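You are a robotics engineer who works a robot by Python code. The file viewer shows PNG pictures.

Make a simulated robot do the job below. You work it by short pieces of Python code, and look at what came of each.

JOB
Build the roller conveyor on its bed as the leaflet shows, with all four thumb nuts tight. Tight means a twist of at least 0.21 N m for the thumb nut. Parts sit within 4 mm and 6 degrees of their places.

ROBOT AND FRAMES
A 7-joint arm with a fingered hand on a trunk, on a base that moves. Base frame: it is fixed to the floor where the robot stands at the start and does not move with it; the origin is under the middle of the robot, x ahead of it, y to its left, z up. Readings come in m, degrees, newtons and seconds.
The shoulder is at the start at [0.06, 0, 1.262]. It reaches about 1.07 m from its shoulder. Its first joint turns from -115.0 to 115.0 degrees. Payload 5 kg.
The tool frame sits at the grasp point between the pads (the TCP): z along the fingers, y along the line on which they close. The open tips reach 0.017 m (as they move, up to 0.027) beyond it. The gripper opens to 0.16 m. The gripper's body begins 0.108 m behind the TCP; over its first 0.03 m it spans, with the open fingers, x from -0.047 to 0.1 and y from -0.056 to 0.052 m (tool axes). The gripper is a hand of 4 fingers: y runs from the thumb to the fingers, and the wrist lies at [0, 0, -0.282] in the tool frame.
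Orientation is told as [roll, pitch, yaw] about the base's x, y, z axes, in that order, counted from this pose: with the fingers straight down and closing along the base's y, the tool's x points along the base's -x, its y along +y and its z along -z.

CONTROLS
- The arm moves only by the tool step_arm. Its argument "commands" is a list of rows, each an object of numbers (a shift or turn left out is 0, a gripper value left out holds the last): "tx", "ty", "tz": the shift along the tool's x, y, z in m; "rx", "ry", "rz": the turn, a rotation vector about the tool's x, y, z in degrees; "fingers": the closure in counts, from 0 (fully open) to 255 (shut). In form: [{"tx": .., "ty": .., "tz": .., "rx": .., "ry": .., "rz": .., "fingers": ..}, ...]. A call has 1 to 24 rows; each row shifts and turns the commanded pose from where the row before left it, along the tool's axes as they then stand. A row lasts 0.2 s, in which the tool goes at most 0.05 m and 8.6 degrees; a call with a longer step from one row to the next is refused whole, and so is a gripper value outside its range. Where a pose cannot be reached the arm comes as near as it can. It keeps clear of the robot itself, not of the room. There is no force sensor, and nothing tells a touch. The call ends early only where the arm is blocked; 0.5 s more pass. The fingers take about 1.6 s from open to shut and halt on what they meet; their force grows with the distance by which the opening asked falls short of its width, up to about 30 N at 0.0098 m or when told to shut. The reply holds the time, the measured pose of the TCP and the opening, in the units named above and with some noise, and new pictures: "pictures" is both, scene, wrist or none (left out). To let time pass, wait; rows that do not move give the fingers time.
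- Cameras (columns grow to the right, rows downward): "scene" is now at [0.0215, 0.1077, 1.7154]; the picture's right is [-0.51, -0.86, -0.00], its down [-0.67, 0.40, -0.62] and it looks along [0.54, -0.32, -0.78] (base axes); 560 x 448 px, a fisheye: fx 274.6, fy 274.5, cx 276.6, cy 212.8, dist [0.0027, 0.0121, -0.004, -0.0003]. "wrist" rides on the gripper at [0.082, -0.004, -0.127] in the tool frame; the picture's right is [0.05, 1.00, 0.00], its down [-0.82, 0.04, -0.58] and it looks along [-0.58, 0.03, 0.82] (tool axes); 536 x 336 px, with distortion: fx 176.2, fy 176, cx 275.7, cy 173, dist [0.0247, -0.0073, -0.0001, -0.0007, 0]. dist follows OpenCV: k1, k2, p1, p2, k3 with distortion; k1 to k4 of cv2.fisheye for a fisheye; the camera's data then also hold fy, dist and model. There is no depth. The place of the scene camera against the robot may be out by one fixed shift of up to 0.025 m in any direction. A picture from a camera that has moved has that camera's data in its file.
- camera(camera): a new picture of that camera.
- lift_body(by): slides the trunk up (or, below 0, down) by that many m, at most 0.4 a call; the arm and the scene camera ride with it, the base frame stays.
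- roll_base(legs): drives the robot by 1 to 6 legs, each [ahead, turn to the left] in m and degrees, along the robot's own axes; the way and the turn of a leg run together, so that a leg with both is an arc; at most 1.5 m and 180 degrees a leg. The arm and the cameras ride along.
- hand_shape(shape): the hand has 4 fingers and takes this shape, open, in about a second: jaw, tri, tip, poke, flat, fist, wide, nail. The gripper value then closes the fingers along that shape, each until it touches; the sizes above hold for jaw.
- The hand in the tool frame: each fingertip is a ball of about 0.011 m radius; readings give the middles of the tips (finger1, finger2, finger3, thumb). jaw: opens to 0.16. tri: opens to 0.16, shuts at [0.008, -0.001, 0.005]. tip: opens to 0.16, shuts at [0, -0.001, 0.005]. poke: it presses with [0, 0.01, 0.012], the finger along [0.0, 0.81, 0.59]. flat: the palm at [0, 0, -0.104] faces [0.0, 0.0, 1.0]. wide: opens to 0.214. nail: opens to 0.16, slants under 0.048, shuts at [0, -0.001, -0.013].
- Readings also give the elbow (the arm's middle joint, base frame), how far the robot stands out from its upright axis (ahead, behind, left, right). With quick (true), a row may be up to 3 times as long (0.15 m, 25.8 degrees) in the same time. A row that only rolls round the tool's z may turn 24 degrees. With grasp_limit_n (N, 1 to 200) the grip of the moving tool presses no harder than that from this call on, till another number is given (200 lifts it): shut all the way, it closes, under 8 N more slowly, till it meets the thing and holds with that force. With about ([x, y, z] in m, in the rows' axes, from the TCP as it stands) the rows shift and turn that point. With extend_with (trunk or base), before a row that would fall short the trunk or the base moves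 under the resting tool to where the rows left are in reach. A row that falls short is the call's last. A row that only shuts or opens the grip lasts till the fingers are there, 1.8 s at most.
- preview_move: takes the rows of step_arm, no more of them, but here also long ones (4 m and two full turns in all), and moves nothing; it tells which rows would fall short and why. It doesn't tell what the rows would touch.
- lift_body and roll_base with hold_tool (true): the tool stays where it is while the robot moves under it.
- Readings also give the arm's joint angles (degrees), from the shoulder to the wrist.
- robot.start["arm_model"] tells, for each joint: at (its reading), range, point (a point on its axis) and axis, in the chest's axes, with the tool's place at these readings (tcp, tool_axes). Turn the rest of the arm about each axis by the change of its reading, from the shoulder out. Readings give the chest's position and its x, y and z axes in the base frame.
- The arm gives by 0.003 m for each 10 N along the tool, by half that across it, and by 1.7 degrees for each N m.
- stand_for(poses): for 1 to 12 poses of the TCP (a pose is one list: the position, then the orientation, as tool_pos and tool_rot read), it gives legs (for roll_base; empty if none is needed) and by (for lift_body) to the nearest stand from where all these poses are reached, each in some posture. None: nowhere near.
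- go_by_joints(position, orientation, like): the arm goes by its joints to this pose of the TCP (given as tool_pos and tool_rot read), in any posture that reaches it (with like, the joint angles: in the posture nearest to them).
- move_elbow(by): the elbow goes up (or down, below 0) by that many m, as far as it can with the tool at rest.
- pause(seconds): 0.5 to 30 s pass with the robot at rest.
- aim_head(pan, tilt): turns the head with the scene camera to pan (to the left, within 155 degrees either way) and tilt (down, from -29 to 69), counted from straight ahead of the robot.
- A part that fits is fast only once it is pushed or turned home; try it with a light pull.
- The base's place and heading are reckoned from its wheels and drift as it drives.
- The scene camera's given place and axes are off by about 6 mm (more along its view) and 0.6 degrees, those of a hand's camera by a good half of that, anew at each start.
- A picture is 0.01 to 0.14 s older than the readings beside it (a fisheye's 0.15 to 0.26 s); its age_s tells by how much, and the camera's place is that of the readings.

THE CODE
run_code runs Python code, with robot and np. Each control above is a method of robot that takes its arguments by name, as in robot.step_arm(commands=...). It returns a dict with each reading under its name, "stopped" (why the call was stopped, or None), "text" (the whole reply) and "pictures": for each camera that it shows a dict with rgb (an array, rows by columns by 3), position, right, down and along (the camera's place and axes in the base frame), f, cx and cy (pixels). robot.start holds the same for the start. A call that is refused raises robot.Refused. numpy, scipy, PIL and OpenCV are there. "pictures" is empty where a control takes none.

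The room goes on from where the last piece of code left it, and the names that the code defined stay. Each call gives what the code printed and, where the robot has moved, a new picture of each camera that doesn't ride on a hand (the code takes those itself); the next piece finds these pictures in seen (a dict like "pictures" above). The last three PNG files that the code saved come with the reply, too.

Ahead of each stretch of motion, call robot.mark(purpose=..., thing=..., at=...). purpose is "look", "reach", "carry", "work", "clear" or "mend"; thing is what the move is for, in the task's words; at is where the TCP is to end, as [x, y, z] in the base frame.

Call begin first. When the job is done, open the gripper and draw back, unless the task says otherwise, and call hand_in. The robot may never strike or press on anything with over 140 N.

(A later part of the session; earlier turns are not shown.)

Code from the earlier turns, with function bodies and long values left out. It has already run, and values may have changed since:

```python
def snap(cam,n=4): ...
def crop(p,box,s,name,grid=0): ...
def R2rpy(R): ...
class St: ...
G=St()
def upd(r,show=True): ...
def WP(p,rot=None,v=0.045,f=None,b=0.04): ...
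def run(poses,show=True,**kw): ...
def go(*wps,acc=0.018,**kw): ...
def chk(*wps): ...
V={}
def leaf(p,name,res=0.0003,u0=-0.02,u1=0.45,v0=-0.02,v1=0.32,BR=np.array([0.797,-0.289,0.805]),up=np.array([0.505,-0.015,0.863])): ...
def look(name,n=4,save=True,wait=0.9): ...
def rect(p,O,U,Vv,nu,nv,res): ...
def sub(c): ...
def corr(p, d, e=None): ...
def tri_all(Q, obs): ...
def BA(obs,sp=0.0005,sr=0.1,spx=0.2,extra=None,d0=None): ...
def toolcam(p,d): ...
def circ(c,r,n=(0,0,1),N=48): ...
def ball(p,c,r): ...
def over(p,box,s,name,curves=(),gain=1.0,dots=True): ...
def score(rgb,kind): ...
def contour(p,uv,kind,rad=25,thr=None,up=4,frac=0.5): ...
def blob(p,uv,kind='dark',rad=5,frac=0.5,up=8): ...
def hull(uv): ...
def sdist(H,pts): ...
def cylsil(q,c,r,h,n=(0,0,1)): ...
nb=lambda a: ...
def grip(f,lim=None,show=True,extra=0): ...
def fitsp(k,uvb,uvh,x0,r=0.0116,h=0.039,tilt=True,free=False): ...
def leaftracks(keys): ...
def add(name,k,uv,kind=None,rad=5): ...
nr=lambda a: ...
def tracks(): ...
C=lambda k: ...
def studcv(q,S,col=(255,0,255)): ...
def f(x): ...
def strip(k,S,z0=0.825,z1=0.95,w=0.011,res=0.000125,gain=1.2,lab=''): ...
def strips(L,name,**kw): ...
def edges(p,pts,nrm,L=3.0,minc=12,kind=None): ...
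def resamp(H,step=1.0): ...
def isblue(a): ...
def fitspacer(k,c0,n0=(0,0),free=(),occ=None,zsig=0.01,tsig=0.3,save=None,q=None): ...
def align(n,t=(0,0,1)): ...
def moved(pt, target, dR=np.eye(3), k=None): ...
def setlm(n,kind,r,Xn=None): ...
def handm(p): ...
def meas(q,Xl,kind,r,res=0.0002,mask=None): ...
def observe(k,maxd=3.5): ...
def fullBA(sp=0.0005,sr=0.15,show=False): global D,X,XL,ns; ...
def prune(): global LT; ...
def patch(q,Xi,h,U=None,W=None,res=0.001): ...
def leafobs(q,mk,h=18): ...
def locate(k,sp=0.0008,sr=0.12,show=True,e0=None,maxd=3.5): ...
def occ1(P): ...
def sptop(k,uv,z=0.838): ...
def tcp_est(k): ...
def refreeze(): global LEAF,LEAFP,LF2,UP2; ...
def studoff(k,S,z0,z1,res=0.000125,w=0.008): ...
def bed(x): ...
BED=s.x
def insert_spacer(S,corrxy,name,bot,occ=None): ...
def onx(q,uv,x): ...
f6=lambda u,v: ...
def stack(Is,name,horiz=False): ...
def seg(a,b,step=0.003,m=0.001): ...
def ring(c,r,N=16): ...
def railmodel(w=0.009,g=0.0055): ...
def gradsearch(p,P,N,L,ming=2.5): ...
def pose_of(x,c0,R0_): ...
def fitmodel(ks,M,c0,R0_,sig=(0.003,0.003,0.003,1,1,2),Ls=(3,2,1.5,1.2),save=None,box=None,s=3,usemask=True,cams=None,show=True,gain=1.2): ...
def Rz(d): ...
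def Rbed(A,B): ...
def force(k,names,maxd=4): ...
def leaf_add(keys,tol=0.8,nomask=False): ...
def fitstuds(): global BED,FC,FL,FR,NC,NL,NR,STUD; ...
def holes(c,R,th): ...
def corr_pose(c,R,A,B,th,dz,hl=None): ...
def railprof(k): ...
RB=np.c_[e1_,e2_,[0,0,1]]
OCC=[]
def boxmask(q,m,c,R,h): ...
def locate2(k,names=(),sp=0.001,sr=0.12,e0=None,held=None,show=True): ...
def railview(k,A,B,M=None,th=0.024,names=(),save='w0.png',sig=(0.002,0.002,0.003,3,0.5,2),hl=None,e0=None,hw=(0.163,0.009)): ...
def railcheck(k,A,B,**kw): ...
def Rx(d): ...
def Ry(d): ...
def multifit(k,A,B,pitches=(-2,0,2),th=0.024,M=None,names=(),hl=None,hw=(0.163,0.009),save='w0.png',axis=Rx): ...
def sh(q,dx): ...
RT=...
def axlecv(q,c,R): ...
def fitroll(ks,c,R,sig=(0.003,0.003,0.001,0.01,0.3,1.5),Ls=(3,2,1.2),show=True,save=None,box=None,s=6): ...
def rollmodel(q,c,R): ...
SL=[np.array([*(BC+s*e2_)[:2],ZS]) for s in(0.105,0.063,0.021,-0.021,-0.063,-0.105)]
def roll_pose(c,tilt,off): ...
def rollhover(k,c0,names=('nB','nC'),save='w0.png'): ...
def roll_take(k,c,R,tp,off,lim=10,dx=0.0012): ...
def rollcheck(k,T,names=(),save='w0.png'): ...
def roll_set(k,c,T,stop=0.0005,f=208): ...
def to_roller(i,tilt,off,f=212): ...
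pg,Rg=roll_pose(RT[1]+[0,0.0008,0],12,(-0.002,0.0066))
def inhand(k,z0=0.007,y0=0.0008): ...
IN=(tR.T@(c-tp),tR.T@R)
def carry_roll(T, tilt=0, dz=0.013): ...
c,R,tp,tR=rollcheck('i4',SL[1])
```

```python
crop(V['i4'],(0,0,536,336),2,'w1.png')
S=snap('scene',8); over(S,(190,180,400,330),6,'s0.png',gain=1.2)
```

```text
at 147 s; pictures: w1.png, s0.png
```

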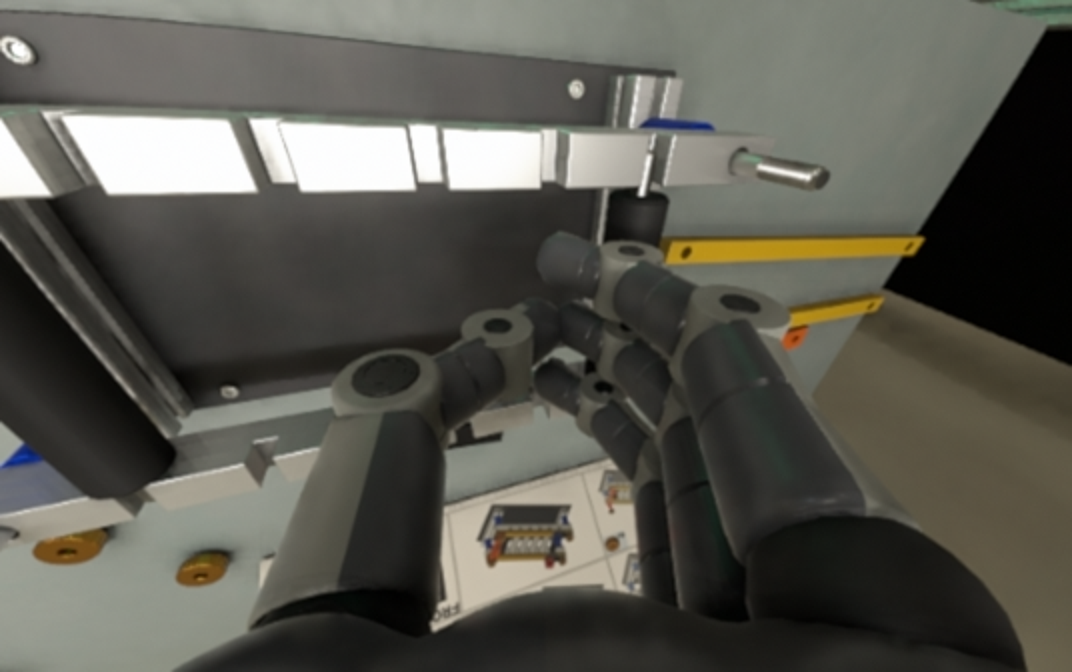

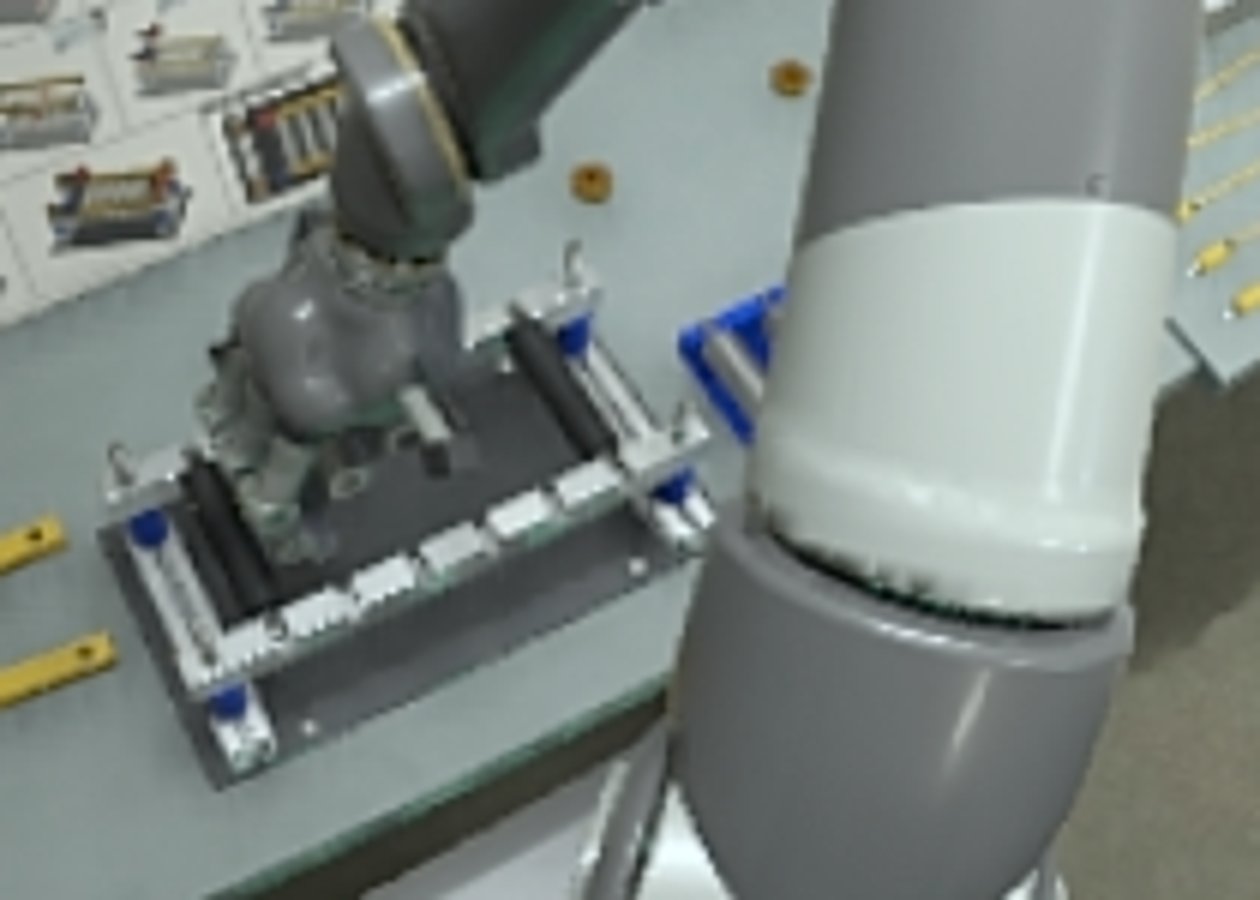

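```python
pg,Rg=roll_pose(RT[1]+[0,0.0008,0],12,(-0.002,0.0066))
robot.mark(purpose='mend',thing='steel roller',at=pg.tolist())
go(WP([G.p[0],G.p[1],0.985],f=212,b=0.03),WP([pg[0],pg[1],0.98],Rg,b=0.04),WP(pg+[0,0,0.06],b=0.01),WP(pg+[0,0,0.028],v=0.02))
c,R,tp,tR=rollhover('i5',RT[1]+[0,0.001,0])
crop(V['i5'],(0,0,536,336),2,'w1.png')
```

```text
t 150.3 pos [0.499, -0.4009, 0.8546] rot [12.1, 0.0, -2.3] open 0.0267 stop None
  q [73.5, 57.2, 29.6, 103.1, -40.4, 43.3, -127.8] base [0.0943, -0.0506, -0.1] chest [0.0925, -0.0534, 1.2636]
  tips [[0.0294, 0.0244, 0.0073], [-0.0001, 0.0243, 0.006], [-0.0297, 0.0237, 0.007], [0.0001, -0.0259, 0.0038]]
  rows 15 meas-cmd mm [ 1.3 -3.1  1.3] deg [ 0.1 -0.   0.1]
i5 located [] 0 edges 38 mm [-0.56  0.02 -0.04] deg [ 0.    0.02 -0.05] res [] 0.0
['i5'] c [ 0.4983 -0.3941  0.819 ] dmm [0.49 1.49 0.3 ] ddeg [ 0.   -0.   -0.02] sd [0.2  0.14 0.25] [0.01 0.1  0.23] n 71 med px 0.3
in tool [ 0.     -0.0024  0.0354] tips [[0.0294, 0.0244, 0.0073], [-0.0001, 0.0243, 0.006], [-0.0297, 0.0237, 0.007], [0.0001, -0.0259, 0.0038]]
at 150 s; pictures: scene, w0.png, w1.png
```

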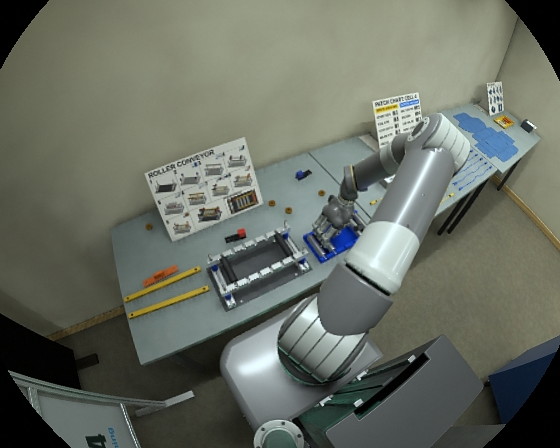

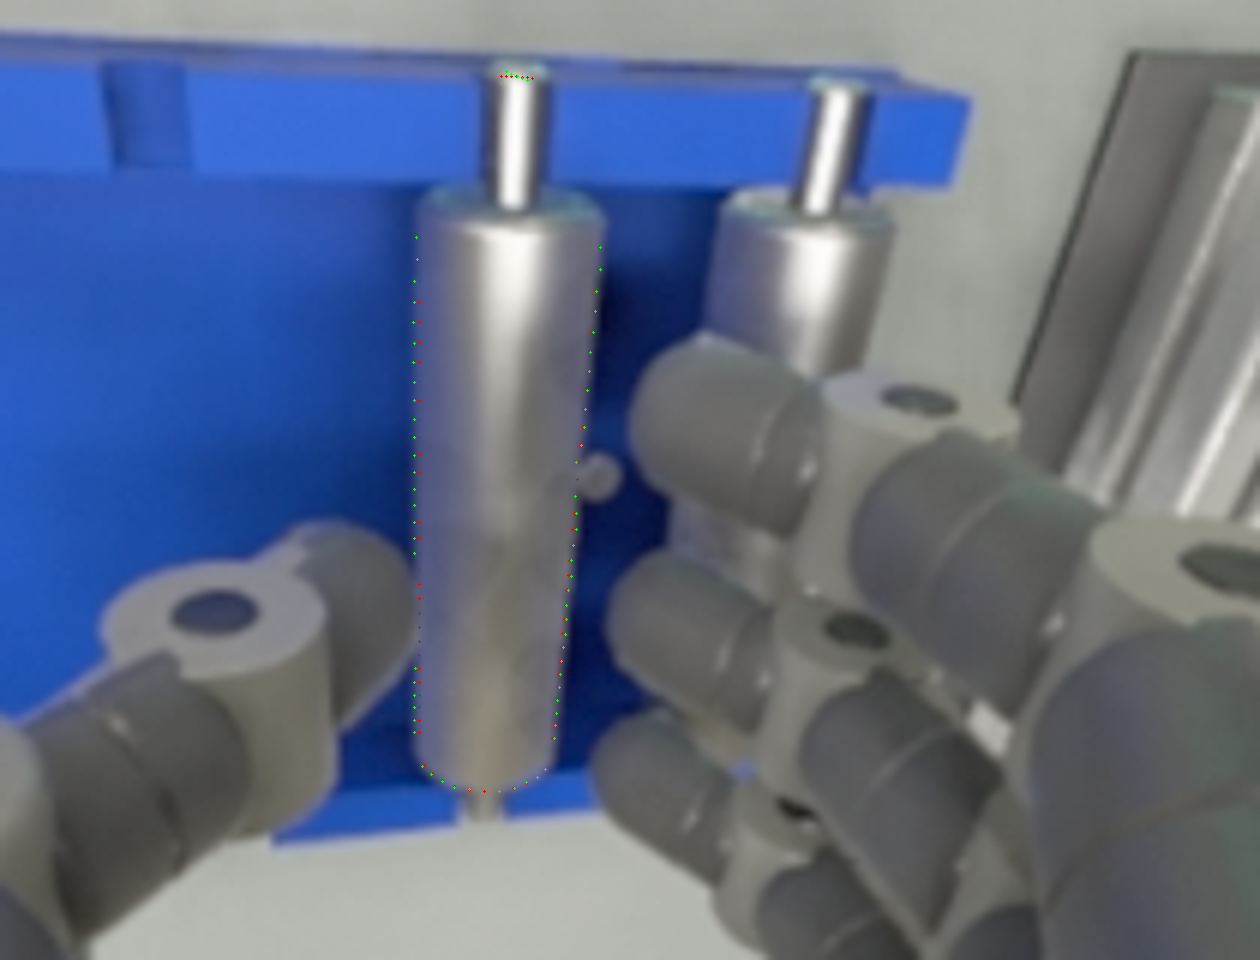

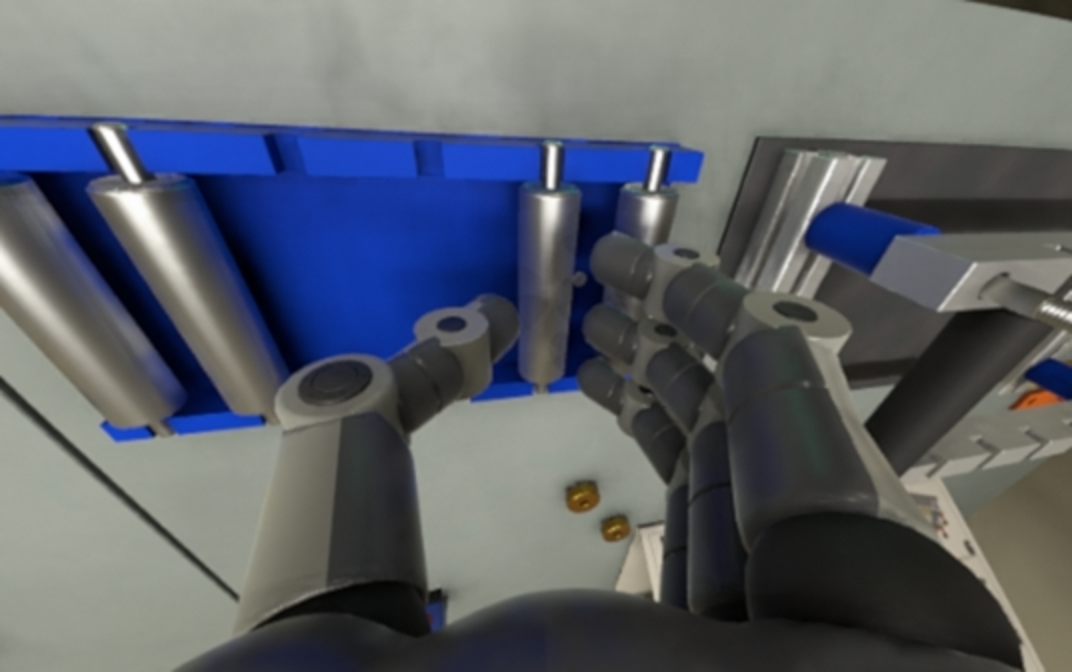

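```python
tgt=c+RB@np.array([0,-0.0025,0.0058])
go(WP(G.p+(tgt-tp),v=0.012))
grip(255,25)
for i in range(2): r=upd(robot.pause(seconds=1.0))
print('meas-cmd',(np.array(r['tool_pos'])-G.p)*1e3)
look('i6',3,save=False,wait=0.2); locate2('i6'); c,R,tp,tR=inhand('i6')
```

```text
t 151.1 pos [0.4976, -0.3995, 0.8268] rot [12.0, -0.1, -2.3] open 0.0269 stop None
  q [72.3, 60.2, 28.1, 101.9, -41.0, 40.6, -126.4] base [0.0943, -0.0506, -0.1] chest [0.0921, -0.0533, 1.2638]
  tips [[0.0294, 0.023, 0.0061], [-0.0001, 0.0243, 0.006], [-0.0292, 0.0239, 0.0061], [0.0001, -0.0259, 0.0038]]
  rows 3 meas-cmd mm [-0.2 -4.3  2.9] deg [-0.  -0.1  0.1]
t 152.2 pos [0.4976, -0.398, 0.825] rot [12.0, -0.1, -2.3] open 0.0231 stop None
  q [72.2, 60.3, 28.0, 102.0, -41.0, 40.5, -126.2] base [0.0943, -0.0506, -0.1] chest [0.0924, -0.0533, 1.2636]
  tips [[0.0304, 0.0203, 0.0056], [-0.0006, 0.0201, 0.0061], [-0.0296, 0.0204, 0.0067], [-0.0001, -0.0229, 0.0033]]
t 153.2 pos [0.4976, -0.398, 0.825] rot [12.0, -0.1, -2.3] open 0.023 stop None
  q [72.3, 60.3, 28.0, 102.0, -41.0, 40.5, -126.3] base [0.0943, -0.0506, -0.1] chest [0.0924, -0.0533, 1.2636]
  tips [[0.0304, 0.0203, 0.0056], [-0.0006, 0.0201, 0.0061], [-0.0296, 0.0204, 0.0067], [-0.0001, -0.0229, 0.0033]]
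t 154.2 pos [0.4976, -0.398, 0.825] rot [12.0, -0.1, -2.3] open 0.023 stop None
  q [72.3, 60.3, 28.0, 102.0, -41.0, 40.5, -126.3] base [0.0943, -0.0506, -0.1] chest [0.0924, -0.0533, 1.2636]
  tips [[0.0304, 0.0203, 0.0056], [-0.0006, 0.0201, 0.0061], [-0.0296, 0.0204, 0.0067], [-0.0001, -0.0229, 0.0033]]
meas-cmd [-0.2137 -2.7699  1.0651]
i6 located [] 0 edges 28 mm [-0.77  0.03  1.01] deg [ 0.1  -0.03  0.04] res [] 0.0
['i6'] c [ 0.4982 -0.395   0.8183] dmm [ 0.64 -1.06 -0.19] ddeg [0.   0.02 0.18] sd [0.19 0.1  0.39] [0.01 0.2  0.17] n 43 med px 0.17
in tool [-0.0007 -0.0002  0.007 ]
at 154 s; pictures: scene, w1.png
```

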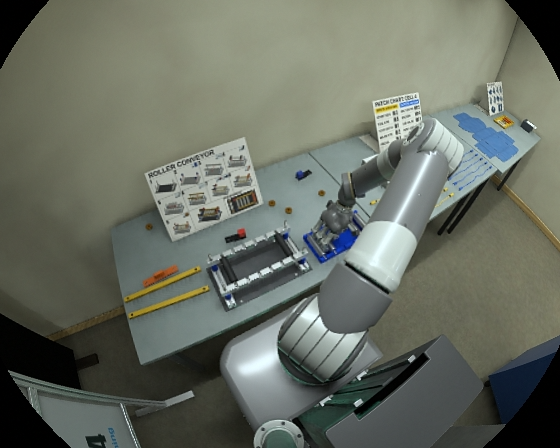

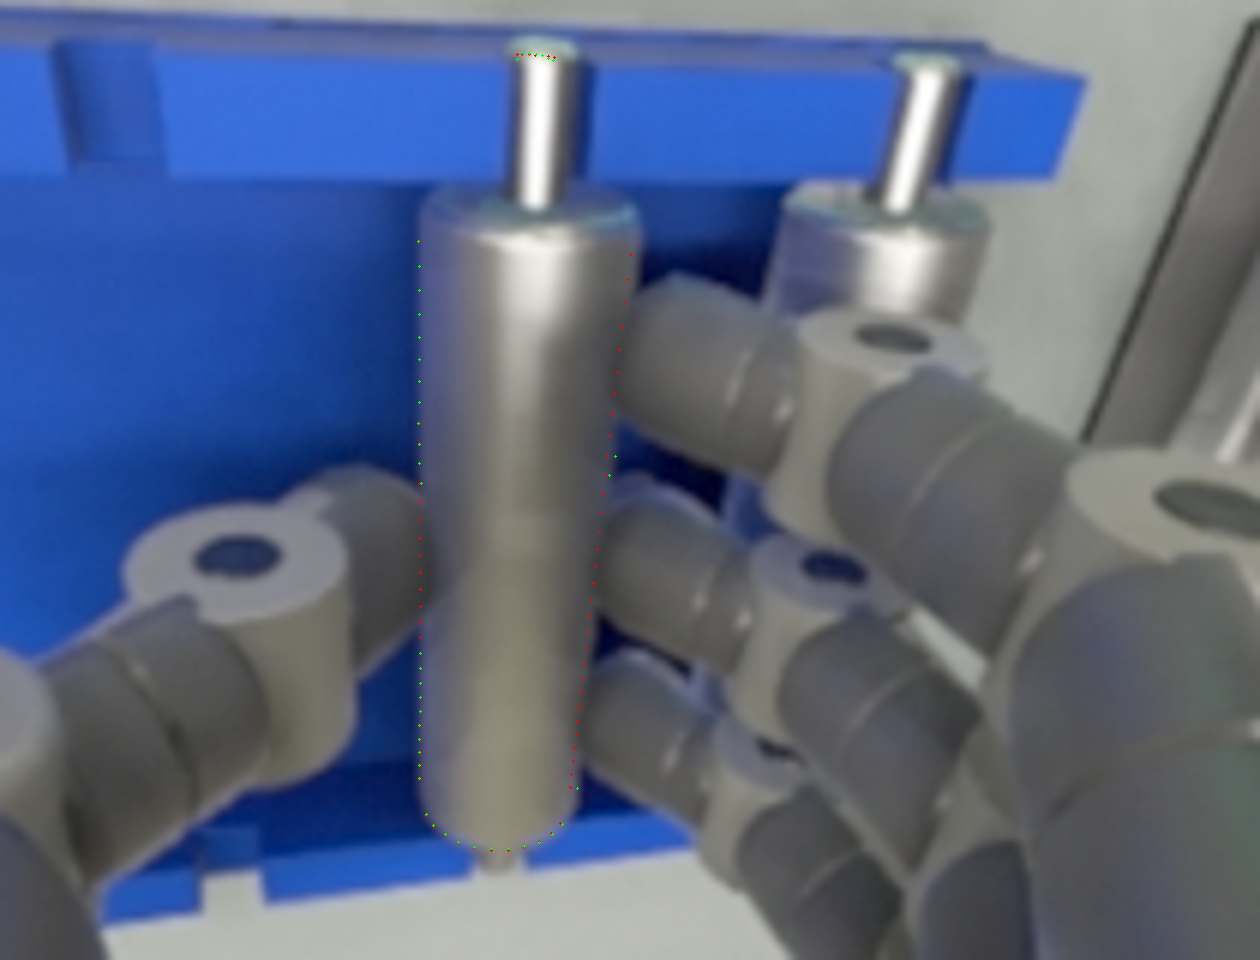

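```python
IN=(tR.T@(c-tp),tR.T@R)
robot.mark(purpose='carry',thing='steel roller',at=(SL[1]+[0,0,0.008]).tolist())
go(WP(G.p+[0,-0.0015,0.004],v=0.003,b=0),WP(G.p+[0,-0.0015,0.022],v=0.005))
look('i7',3,save=False,wait=0.3); locate2('i7'); c,R,tp,tR=inhand('i7')
```

```text
t 155.8 pos [0.4974, -0.3997, 0.8475] rot [12.1, -0.1, -2.3] open 0.023 stop None
  q [73.1, 57.9, 29.2, 103.0, -40.5, 42.4, -127.4] base [0.0943, -0.0506, -0.1] chest [0.0925, -0.0534, 1.2636]
  tips [[0.0304, 0.0203, 0.0056], [-0.0006, 0.0201, 0.0061], [-0.0296, 0.0204, 0.0067], [-0.0001, -0.0229, 0.0033]]
  rows 6 meas-cmd mm [-0.4 -3.   1.6] deg [ 0.1 -0.1  0.1]
i7 located [] 0 edges 26 mm [-1.19  0.05 -0.08] deg [-0.    0.05  0.08] res [] 0.0
['i7'] c [ 0.4985 -0.397   0.8387] dmm [ 0.64 -1.01 -0.67] ddeg [0.   0.03 0.29] sd [0.17 0.12 0.39] [0.01 0.2  0.18] n 42 med px 0.09
in tool [-0.0007 -0.0003  0.0074]
at 156 s; pictures: scene, w1.png
```

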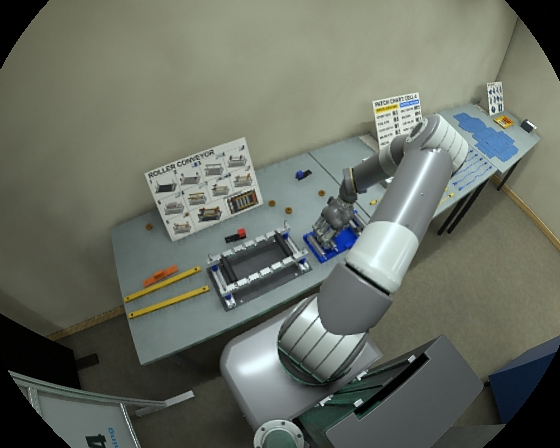

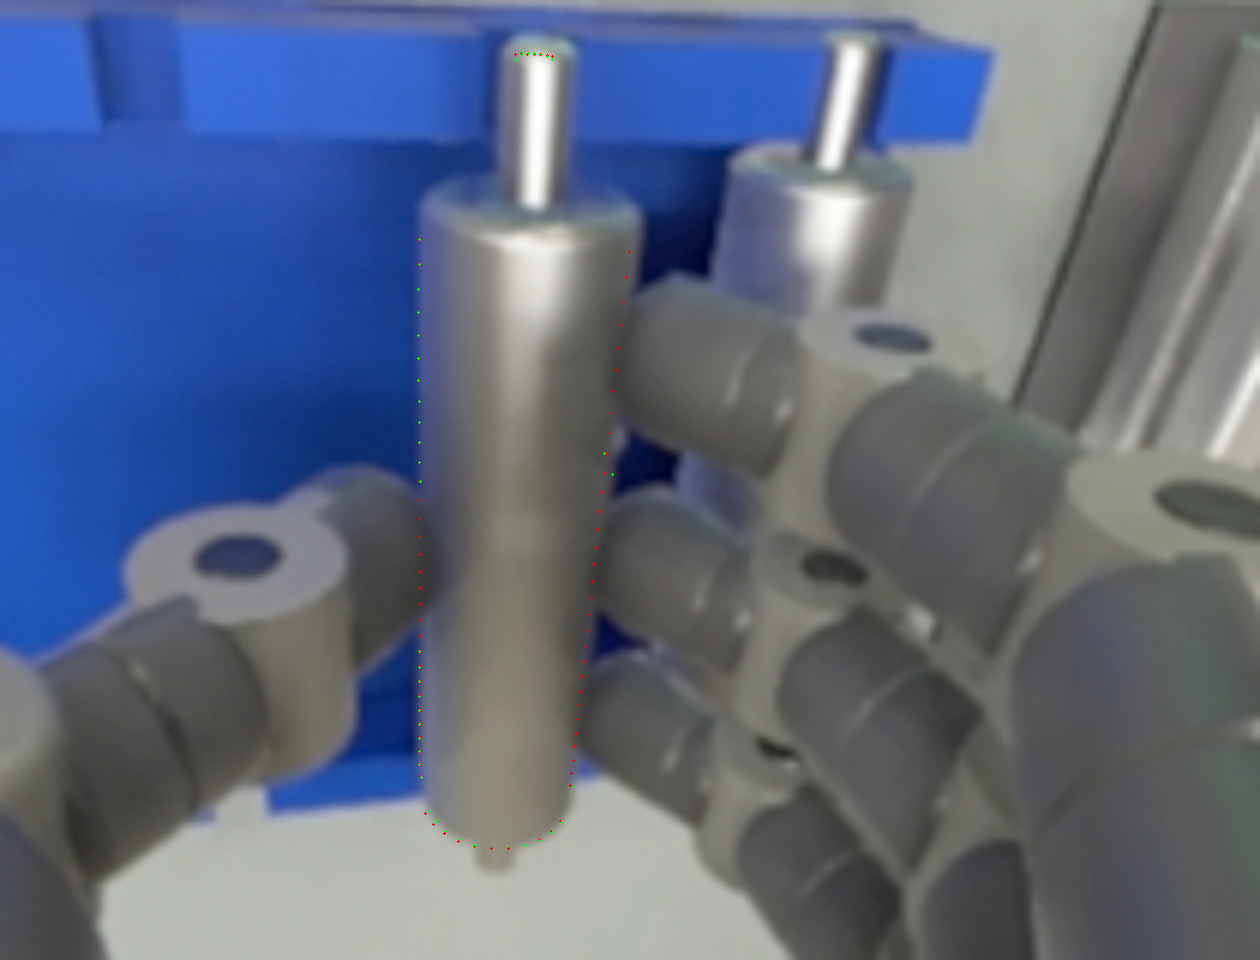

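```python
c,R=fitroll(['i7'],tp+tR@np.array([0.0019,0.0003,0.0052]),RB,sig=(0.001,0.002,0.001,0.01,1,1),Ls=(1.5,1.2)); IN=(tR.T@(c-tp),tR.T@R); print(IN[0])
def carry_roll(T,tilt=0,dz=0.013,first=False):
    c=G.p+G.R@IN[0]; R=G.R@IN[1]
    yaw=np.degrees(BED[2]-np.arctan2(R[1,0],R[0,0])); cur=R2rpy(RB.T@G.R)[0]
    dR=RB@Rx(tilt-cur)@RB.T@Rz(yaw); p2,R2=moved(c,T+[0,0,dz],dR)
    W=[WP(G.p+[0,0,0.018],v=0.008,b=0.01)] if first else []
    go(*W,WP([G.p[0]+0.005,G.p[1]-0.004,0.985],b=0.04),WP([p2[0],p2[1],0.985],R2,b=0.035),WP(p2+[0,0,0.016],b=0.01,v=0.03),WP(p2,v=0.012),acc=0.014)
carry_roll(SL[1],20,0.015)
c,R,tp,tR=rollcheck('i8',SL[1])
```

```text
['i7'] c [ 0.4963 -0.3973  0.841 ] dmm [ 0.37 -0.48 -0.03] ddeg [0.   0.63 0.31] sd [0.19 0.13 0.65] [0.01 0.74 0.19] n 42 med px 0.1
[ 0.0015 -0.0002  0.0051]
t 159.5 pos [0.5385, -0.0555, 0.9134] rot [19.7, 0.1, -2.7] open 0.0229 stop None
  q [48.5, 44.1, 37.1, 129.8, -23.9, 22.3, -94.1] base [0.0943, -0.0506, -0.1] chest [0.0924, -0.0531, 1.2636]
  tips [[0.0304, 0.0203, 0.0056], [-0.0006, 0.0201, 0.0061], [-0.0296, 0.0204, 0.0067], [-0.0001, -0.0229, 0.0033]]
  rows 16 meas-cmd mm [-0.7 -1.9  0.5] deg [-0.3   0.09 -0.12]
i8 located ['sFR', 'sNL', 'y1L', 'y2L'] 15 edges 60 mm [-0.12 -0.37 -1.16] deg [ 0.11 -0.01  0.03] res [0.16 0.45 0.12 0.06] 0.12
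['i8'] c [ 0.5377 -0.0524  0.9068] dmm [ 0.6   0.39 -0.38] ddeg [0.   0.1  0.38] sd [0.23 0.2  0.47] [0.01 0.43 0.26] n 34 med px 0.05
true-cmd [-0.7 -0.8 -0.8] near [-61.1  -0.9  14.7] far [60.9 -0.1 13. ]
at 159 s; pictures: scene, w0.png
```

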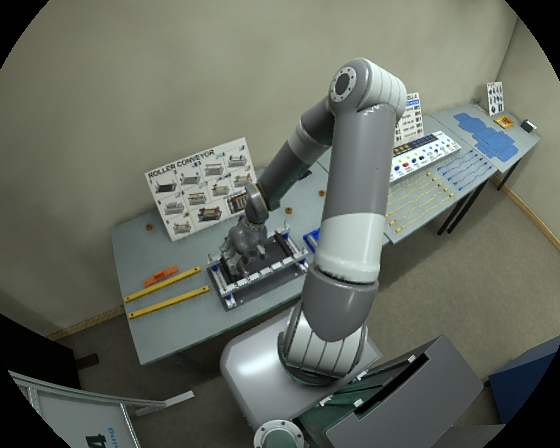

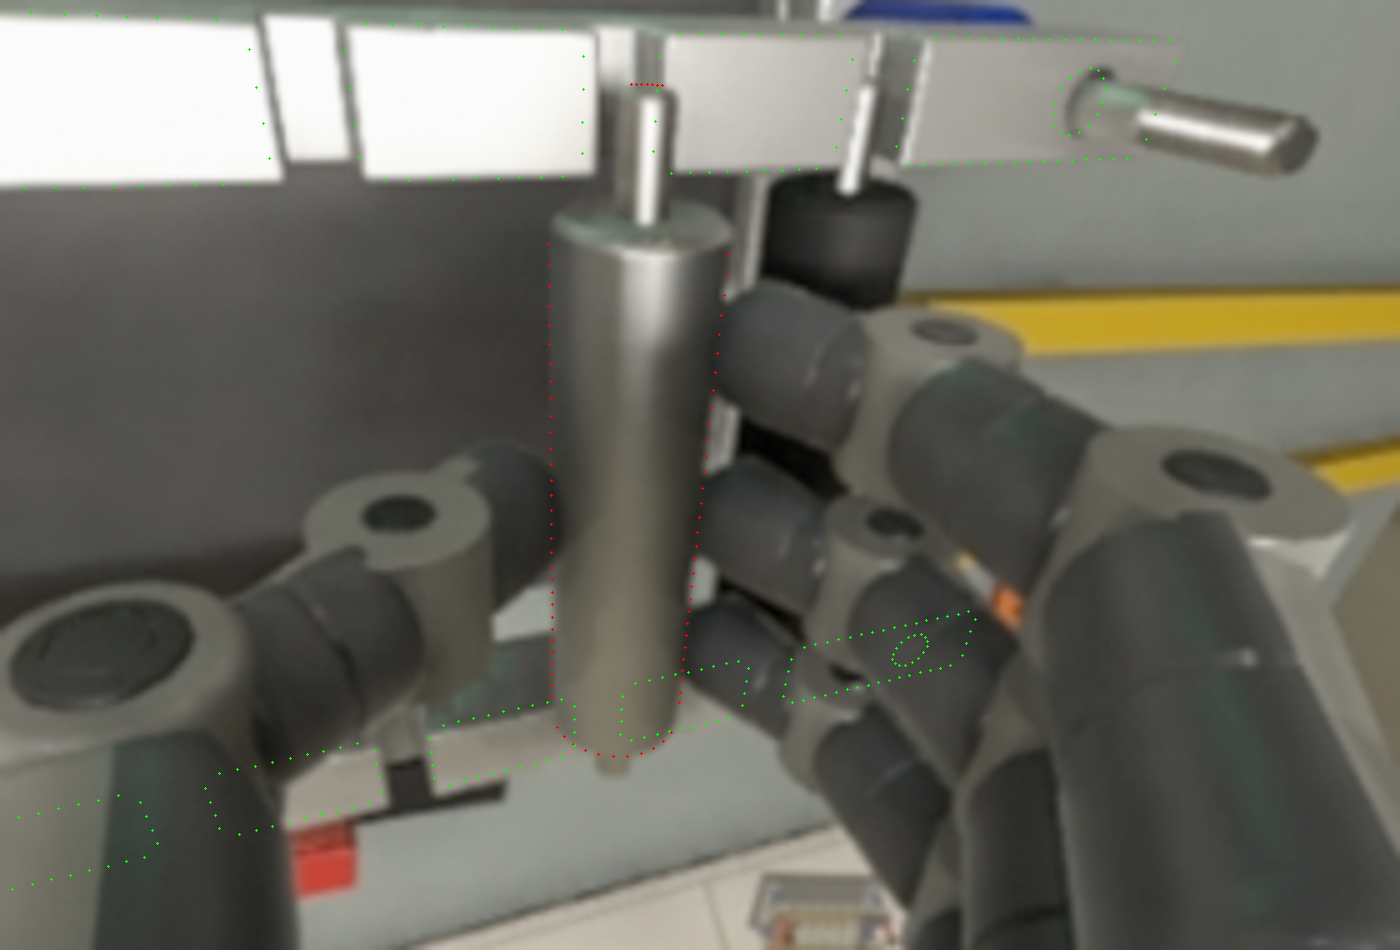

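```python
for s in SL: s+=RB@np.array([0.0,0.0004,0])
ZS=0.8922
for s in SL: s[2]=ZS
def roll_set(k,c,R,T,stop=0.0035,f=213,yawoff=-0.35):
    yaw=np.degrees(BED[2]-np.arctan2(R[1,0],R[0,0]))+yawoff
    p2,R2=moved(c,T+[0,0,stop],Rz(yaw))
    go(WP([p2[0],p2[1],G.p[2]-0.003],R2,v=0.005,b=0),WP(p2,v=0.006)); grip(f,show=False)
    look(k,3,save=False,wait=0.4); locate2(k,held=(T,RB,np.array([0.065,0.013,0.013])))
    c,R=fitroll([k],T,RB,sig=(0.002,0.002,0.002,0.01,1,1.5),save='w1.png',box=(180,50,400,240),s=5); print('seat error',np.round(RB.T@(c-T)*1e3,1))
    OCC.append((c.copy(),R.copy(),np.array([0.05,0.013,0.013]))); return c,R
c,R=roll_set('i9',c,R,SL[1])
```

```text
t 160.6 pos [0.5397, -0.0556, 0.9008] rot [19.8, 0.2, -3.1] open 0.0229 stop None
  q [47.2, 45.6, 35.5, 129.4, -24.1, 20.6, -93.0] base [0.0943, -0.0506, -0.1] chest [0.0925, -0.0532, 1.2636]
  tips [[0.0304, 0.0203, 0.0056], [-0.0006, 0.0201, 0.0061], [-0.0296, 0.0204, 0.0067], [-0.0001, -0.0229, 0.0033]]
  rows 3 meas-cmd mm [ 0.3 -2.8 -0.9] deg [-0.19  0.19  0.2 ]
i9 located ['sFR', 'sNL', 'y1L', 'y2L'] 13 edges 62 mm [-0.5  -0.27 -0.45] deg [ 0.04 -0.01  0.03] res [0.1  0.43 0.38 0.24] 0.15
['i9'] c [ 0.5385 -0.0516  0.8918] dmm [ 0.65 -0.   -0.4 ] ddeg [0.   0.19 0.02] sd [0.22 0.31 0.77] [0.01 0.85 0.45] n 41 med px 0.13
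seat error [ 0.7  0.  -0.4]
at 162 s; pictures: scene, w1.png
```

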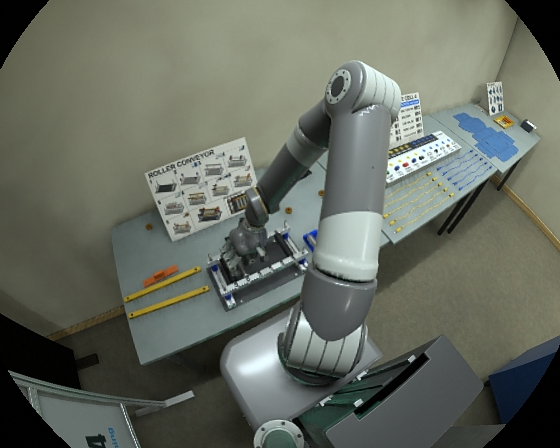

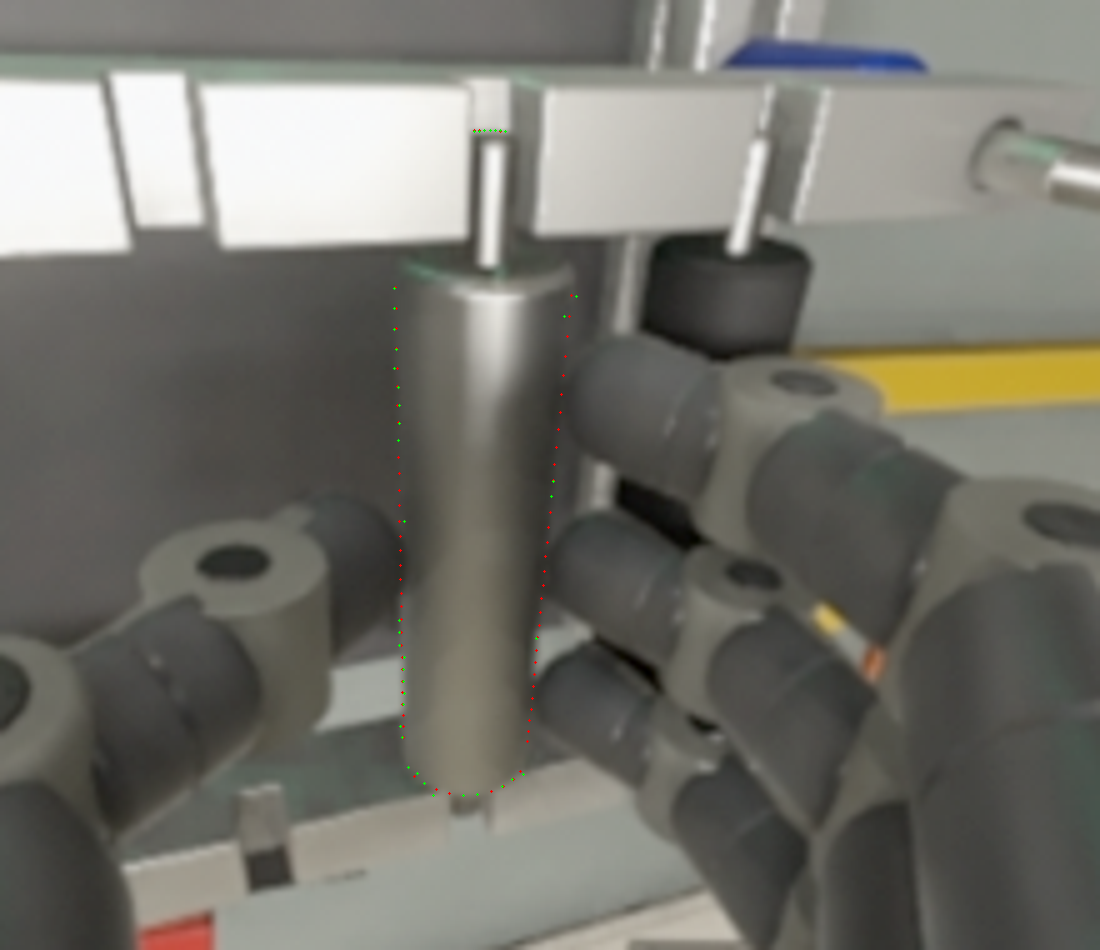

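```python
def to_roller(i,tilt,off,f=212,dy=0.0025):
    pg,Rg=roll_pose(RT[i]+[0,dy,0],tilt,off)
    robot.mark(purpose='clear',thing='steel roller',at=(G.p-G.R[:,2]*0.03).tolist())
    robot.mark(purpose='reach',thing='steel roller',at=pg.tolist())
    u=G.p-G.R[:,2]*0.028
    go(WP(u,v=0.02,b=0.01),WP([u[0],u[1]-0.01,0.98],b=0.03),WP([pg[0],pg[1],0.98],Rg,f=f,b=0.03),WP(pg+[0,0,0.06],b=0.01),WP(pg+[0,0,0.028],v=0.02))
def roll_take(k,c,R,tp,off,lim=25):
    tgt=c+RB@np.array([0,off[0]-0.0003,off[1]])
    go(WP(G.p+(tgt-tp),v=0.012))
    grip(255,lim,show=False); r=upd(robot.pause(seconds=1.5))
    look(k,3,save=False,wait=0.2); locate2(k,show=False); tp,tR=tcp_est(k)
    c,R=fitroll([k],tp+tR@np.array([0.0005,0.0003,0.0058]),RB,sig=(0.0015,0.002,0.001,0.01,0.2,1),Ls=(2,1.5,1.2),save='w0.png',box=(190,70,400,230)); print('in tool',tR.T@(c-tp))
    return c,R,tp,tR
to_roller(0,12,(-0.0008,0.0056))
c,R,tp,tR=rollhover('j1',RT[0]+[0,0.002,0],save='w1.png')
```

```text
t 164.9 pos [0.4998, -0.3494, 0.8506] rot [12.0, 0.0, -2.3] open 0.0267 stop None
  q [69.9, 54.7, 28.7, 110.0, -39.3, 37.0, -120.7] base [0.0943, -0.0506, -0.1] chest [0.0926, -0.0533, 1.2636]
  tips [[0.0301, 0.0234, 0.0057], [0.0009, 0.0238, 0.0053], [-0.03, 0.0239, 0.0058], [0.0, -0.0255, 0.0038]]
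  rows 14 meas-cmd mm [ 0.  -1.6 -1.7] deg [0.  0.  0.1]
j1 located ['nB'] 1 edges 48 mm [-0.43 -0.54 -0.22] deg [-0.03  0.03  0.03] res [0.05] 0.03
['j1'] c [ 0.5006 -0.3492  0.8189] dmm [ 0.75 -1.65  0.18] ddeg [-0.    0.01  0.05] sd [0.19 0.11 0.25] [0.01 0.1  0.2 ] n 68 med px 0.27
in tool [-0.0002 -0.0073  0.0315] tips [[0.0301, 0.0234, 0.0057], [0.0009, 0.0238, 0.0053], [-0.03, 0.0239, 0.0058], [0.0, -0.0255, 0.0038]]
at 165 s; pictures: scene, w1.png
```

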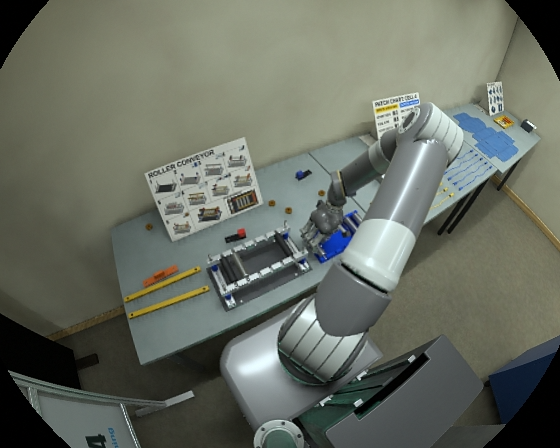

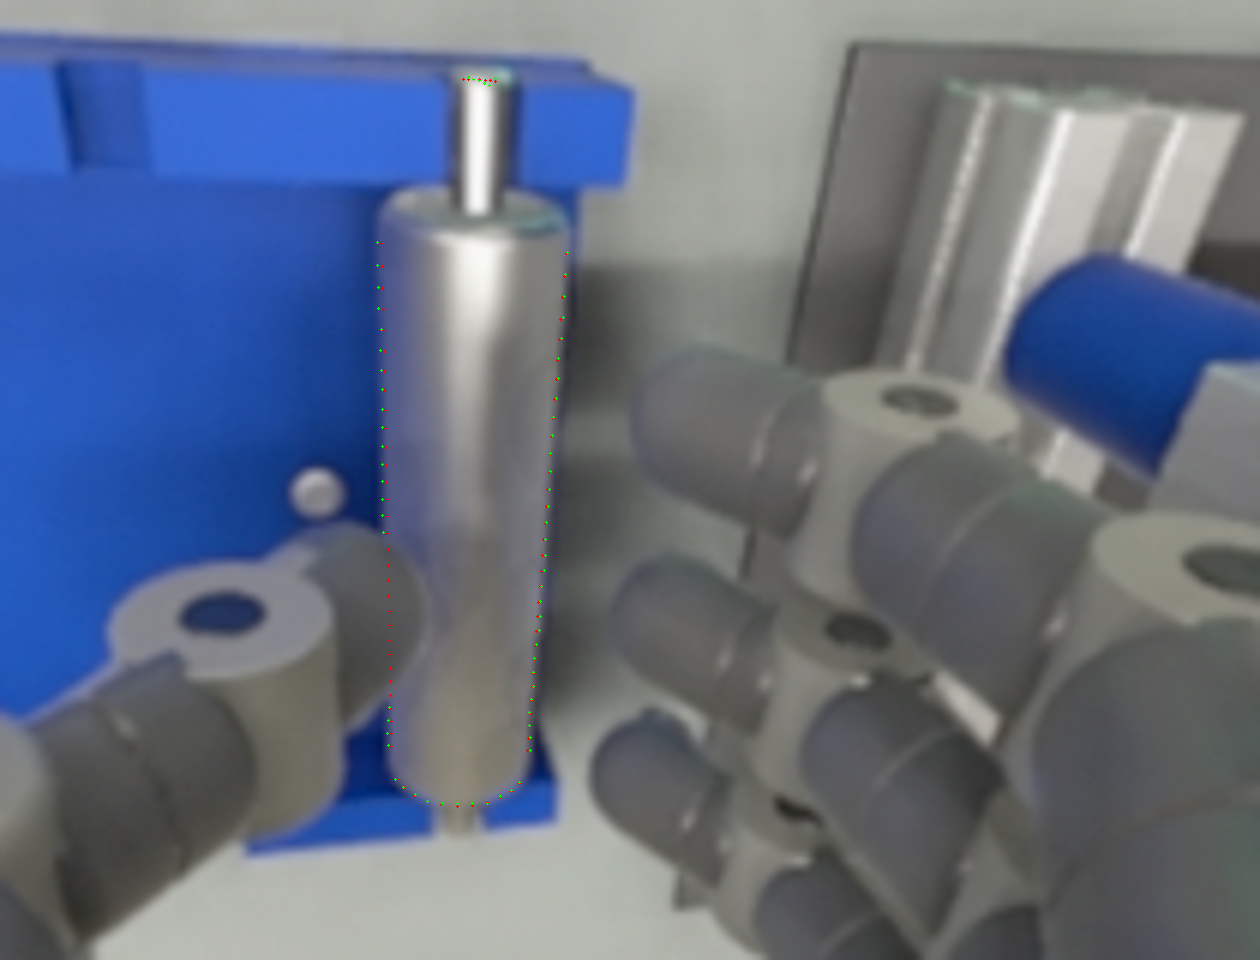

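```python
import inspect
c,R,tp,tR=roll_take('j2',c,R,tp,(-0.0008,0.0056))
print(G.last['opening'], G.last['fingertips'])
```

```text
t 165.8 pos [0.4994, -0.3509, 0.826] rot [11.9, 0.0, -2.4] open 0.0272 stop None
  q [68.9, 57.8, 27.0, 108.3, -40.0, 35.0, -119.9] base [0.0943, -0.0506, -0.1] chest [0.0923, -0.0533, 1.2637]
  tips [[0.0302, 0.0246, 0.0057], [0.0009, 0.0238, 0.0053], [-0.03, 0.0239, 0.0058], [0.0, -0.0255, 0.0038]]
  rows 3 meas-cmd mm [-0.4 -1.3  0.4] deg [-0.1  0.  -0. ]
t 168.0 pos [0.5004, -0.3503, 0.8267] rot [11.8, 0.0, -2.2] open 0.0208 stop None
  q [68.8, 57.8, 27.0, 108.4, -40.0, 34.8, -119.8] base [0.0943, -0.0506, -0.1] chest [0.0924, -0.0533, 1.2636]
  tips [[0.0297, 0.0206, 0.0058], [0.0005, 0.0206, 0.0057], [-0.0299, 0.0209, 0.0063], [-0.0003, -0.0212, 0.004]]
['j2'] c [ 0.499  -0.3487  0.8205] dmm [-0.44  0.05  0.18] ddeg [ 0.    0.02 -0.02] sd [0.14 0.11 0.35] [0.01 0.2  0.17] n 41 med px 0.07
in tool [0.0009 0.0004 0.0056]
0.0208 [[0.0297, 0.0206, 0.0058], [0.0005, 0.0206, 0.0057], [-0.0299, 0.0209, 0.0063], [-0.0003, -0.0212, 0.004]]
at 168 s; pictures: scene, w0.png
```

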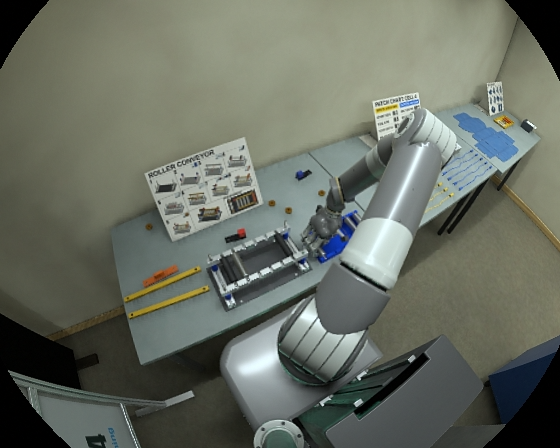

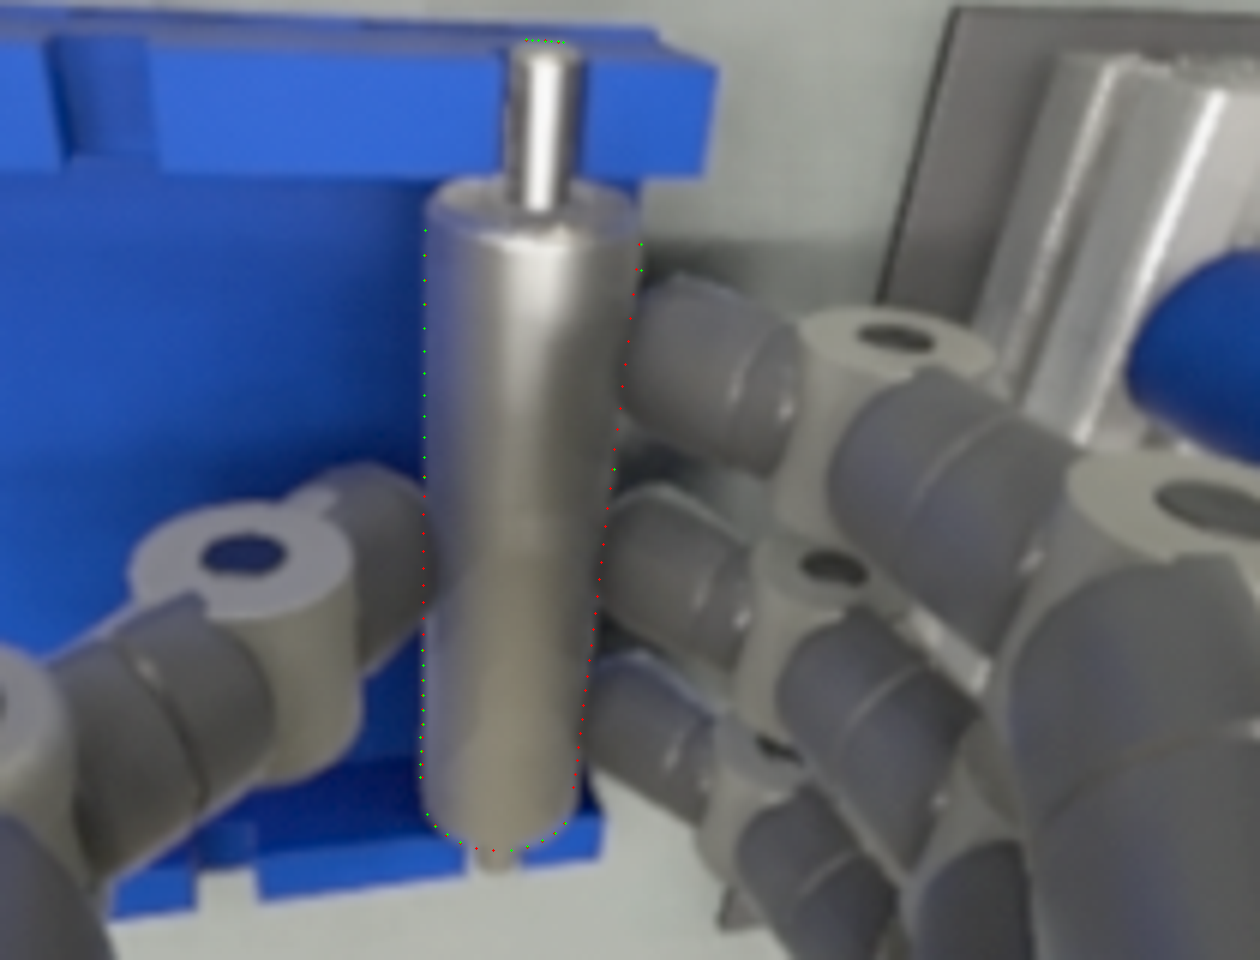

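```python
IN=(tR.T@(c-tp),tR.T@R)
robot.mark(purpose='carry',thing='steel roller',at=(SL[2]+[0,0,0.009]).tolist())
carry_roll(SL[2],20,0.015,first=True)
c,R,tp,tR=rollcheck('j3',SL[2])
```

```text
t 171.7 pos [0.5373, -0.0971, 0.9111] rot [19.9, -0.1, -2.0] open 0.0205 stop None
  q [55.1, 45.4, 38.1, 127.9, -27.0, 26.5, -99.7] base [0.0943, -0.0506, -0.1] chest [0.093, -0.0523, 1.2618]
  tips [[0.0301, 0.0213, 0.0067], [0.0005, 0.0206, 0.0057], [-0.0299, 0.0209, 0.0063], [-0.0003, -0.0212, 0.004]]
  rows 16 meas-cmd mm [ 0.4 -1.3 -1.3] deg [-0.1  -0.07  0.18]
j3 located ['sNR', 'sNL', 'y1L', 'y2L'] 14 edges 55 mm [ 0.14 -0.69 -0.66] deg [ 0.09 -0.02  0.05] res [0.27 0.43 0.21 0.07] 0.17
['j3'] c [ 0.5353 -0.0943  0.9053] dmm [ 0.17  0.27 -0.35] ddeg [0.   0.06 0.34] sd [0.25 0.17 0.49] [0.01 0.45 0.22] n 36 med px 0.06
true-cmd [-0.9 -1.1 -1.5] near [-61.7  -1.3  13.3] far [60.3 -0.3 12.9]
at 172 s; pictures: scene, w0.png
```

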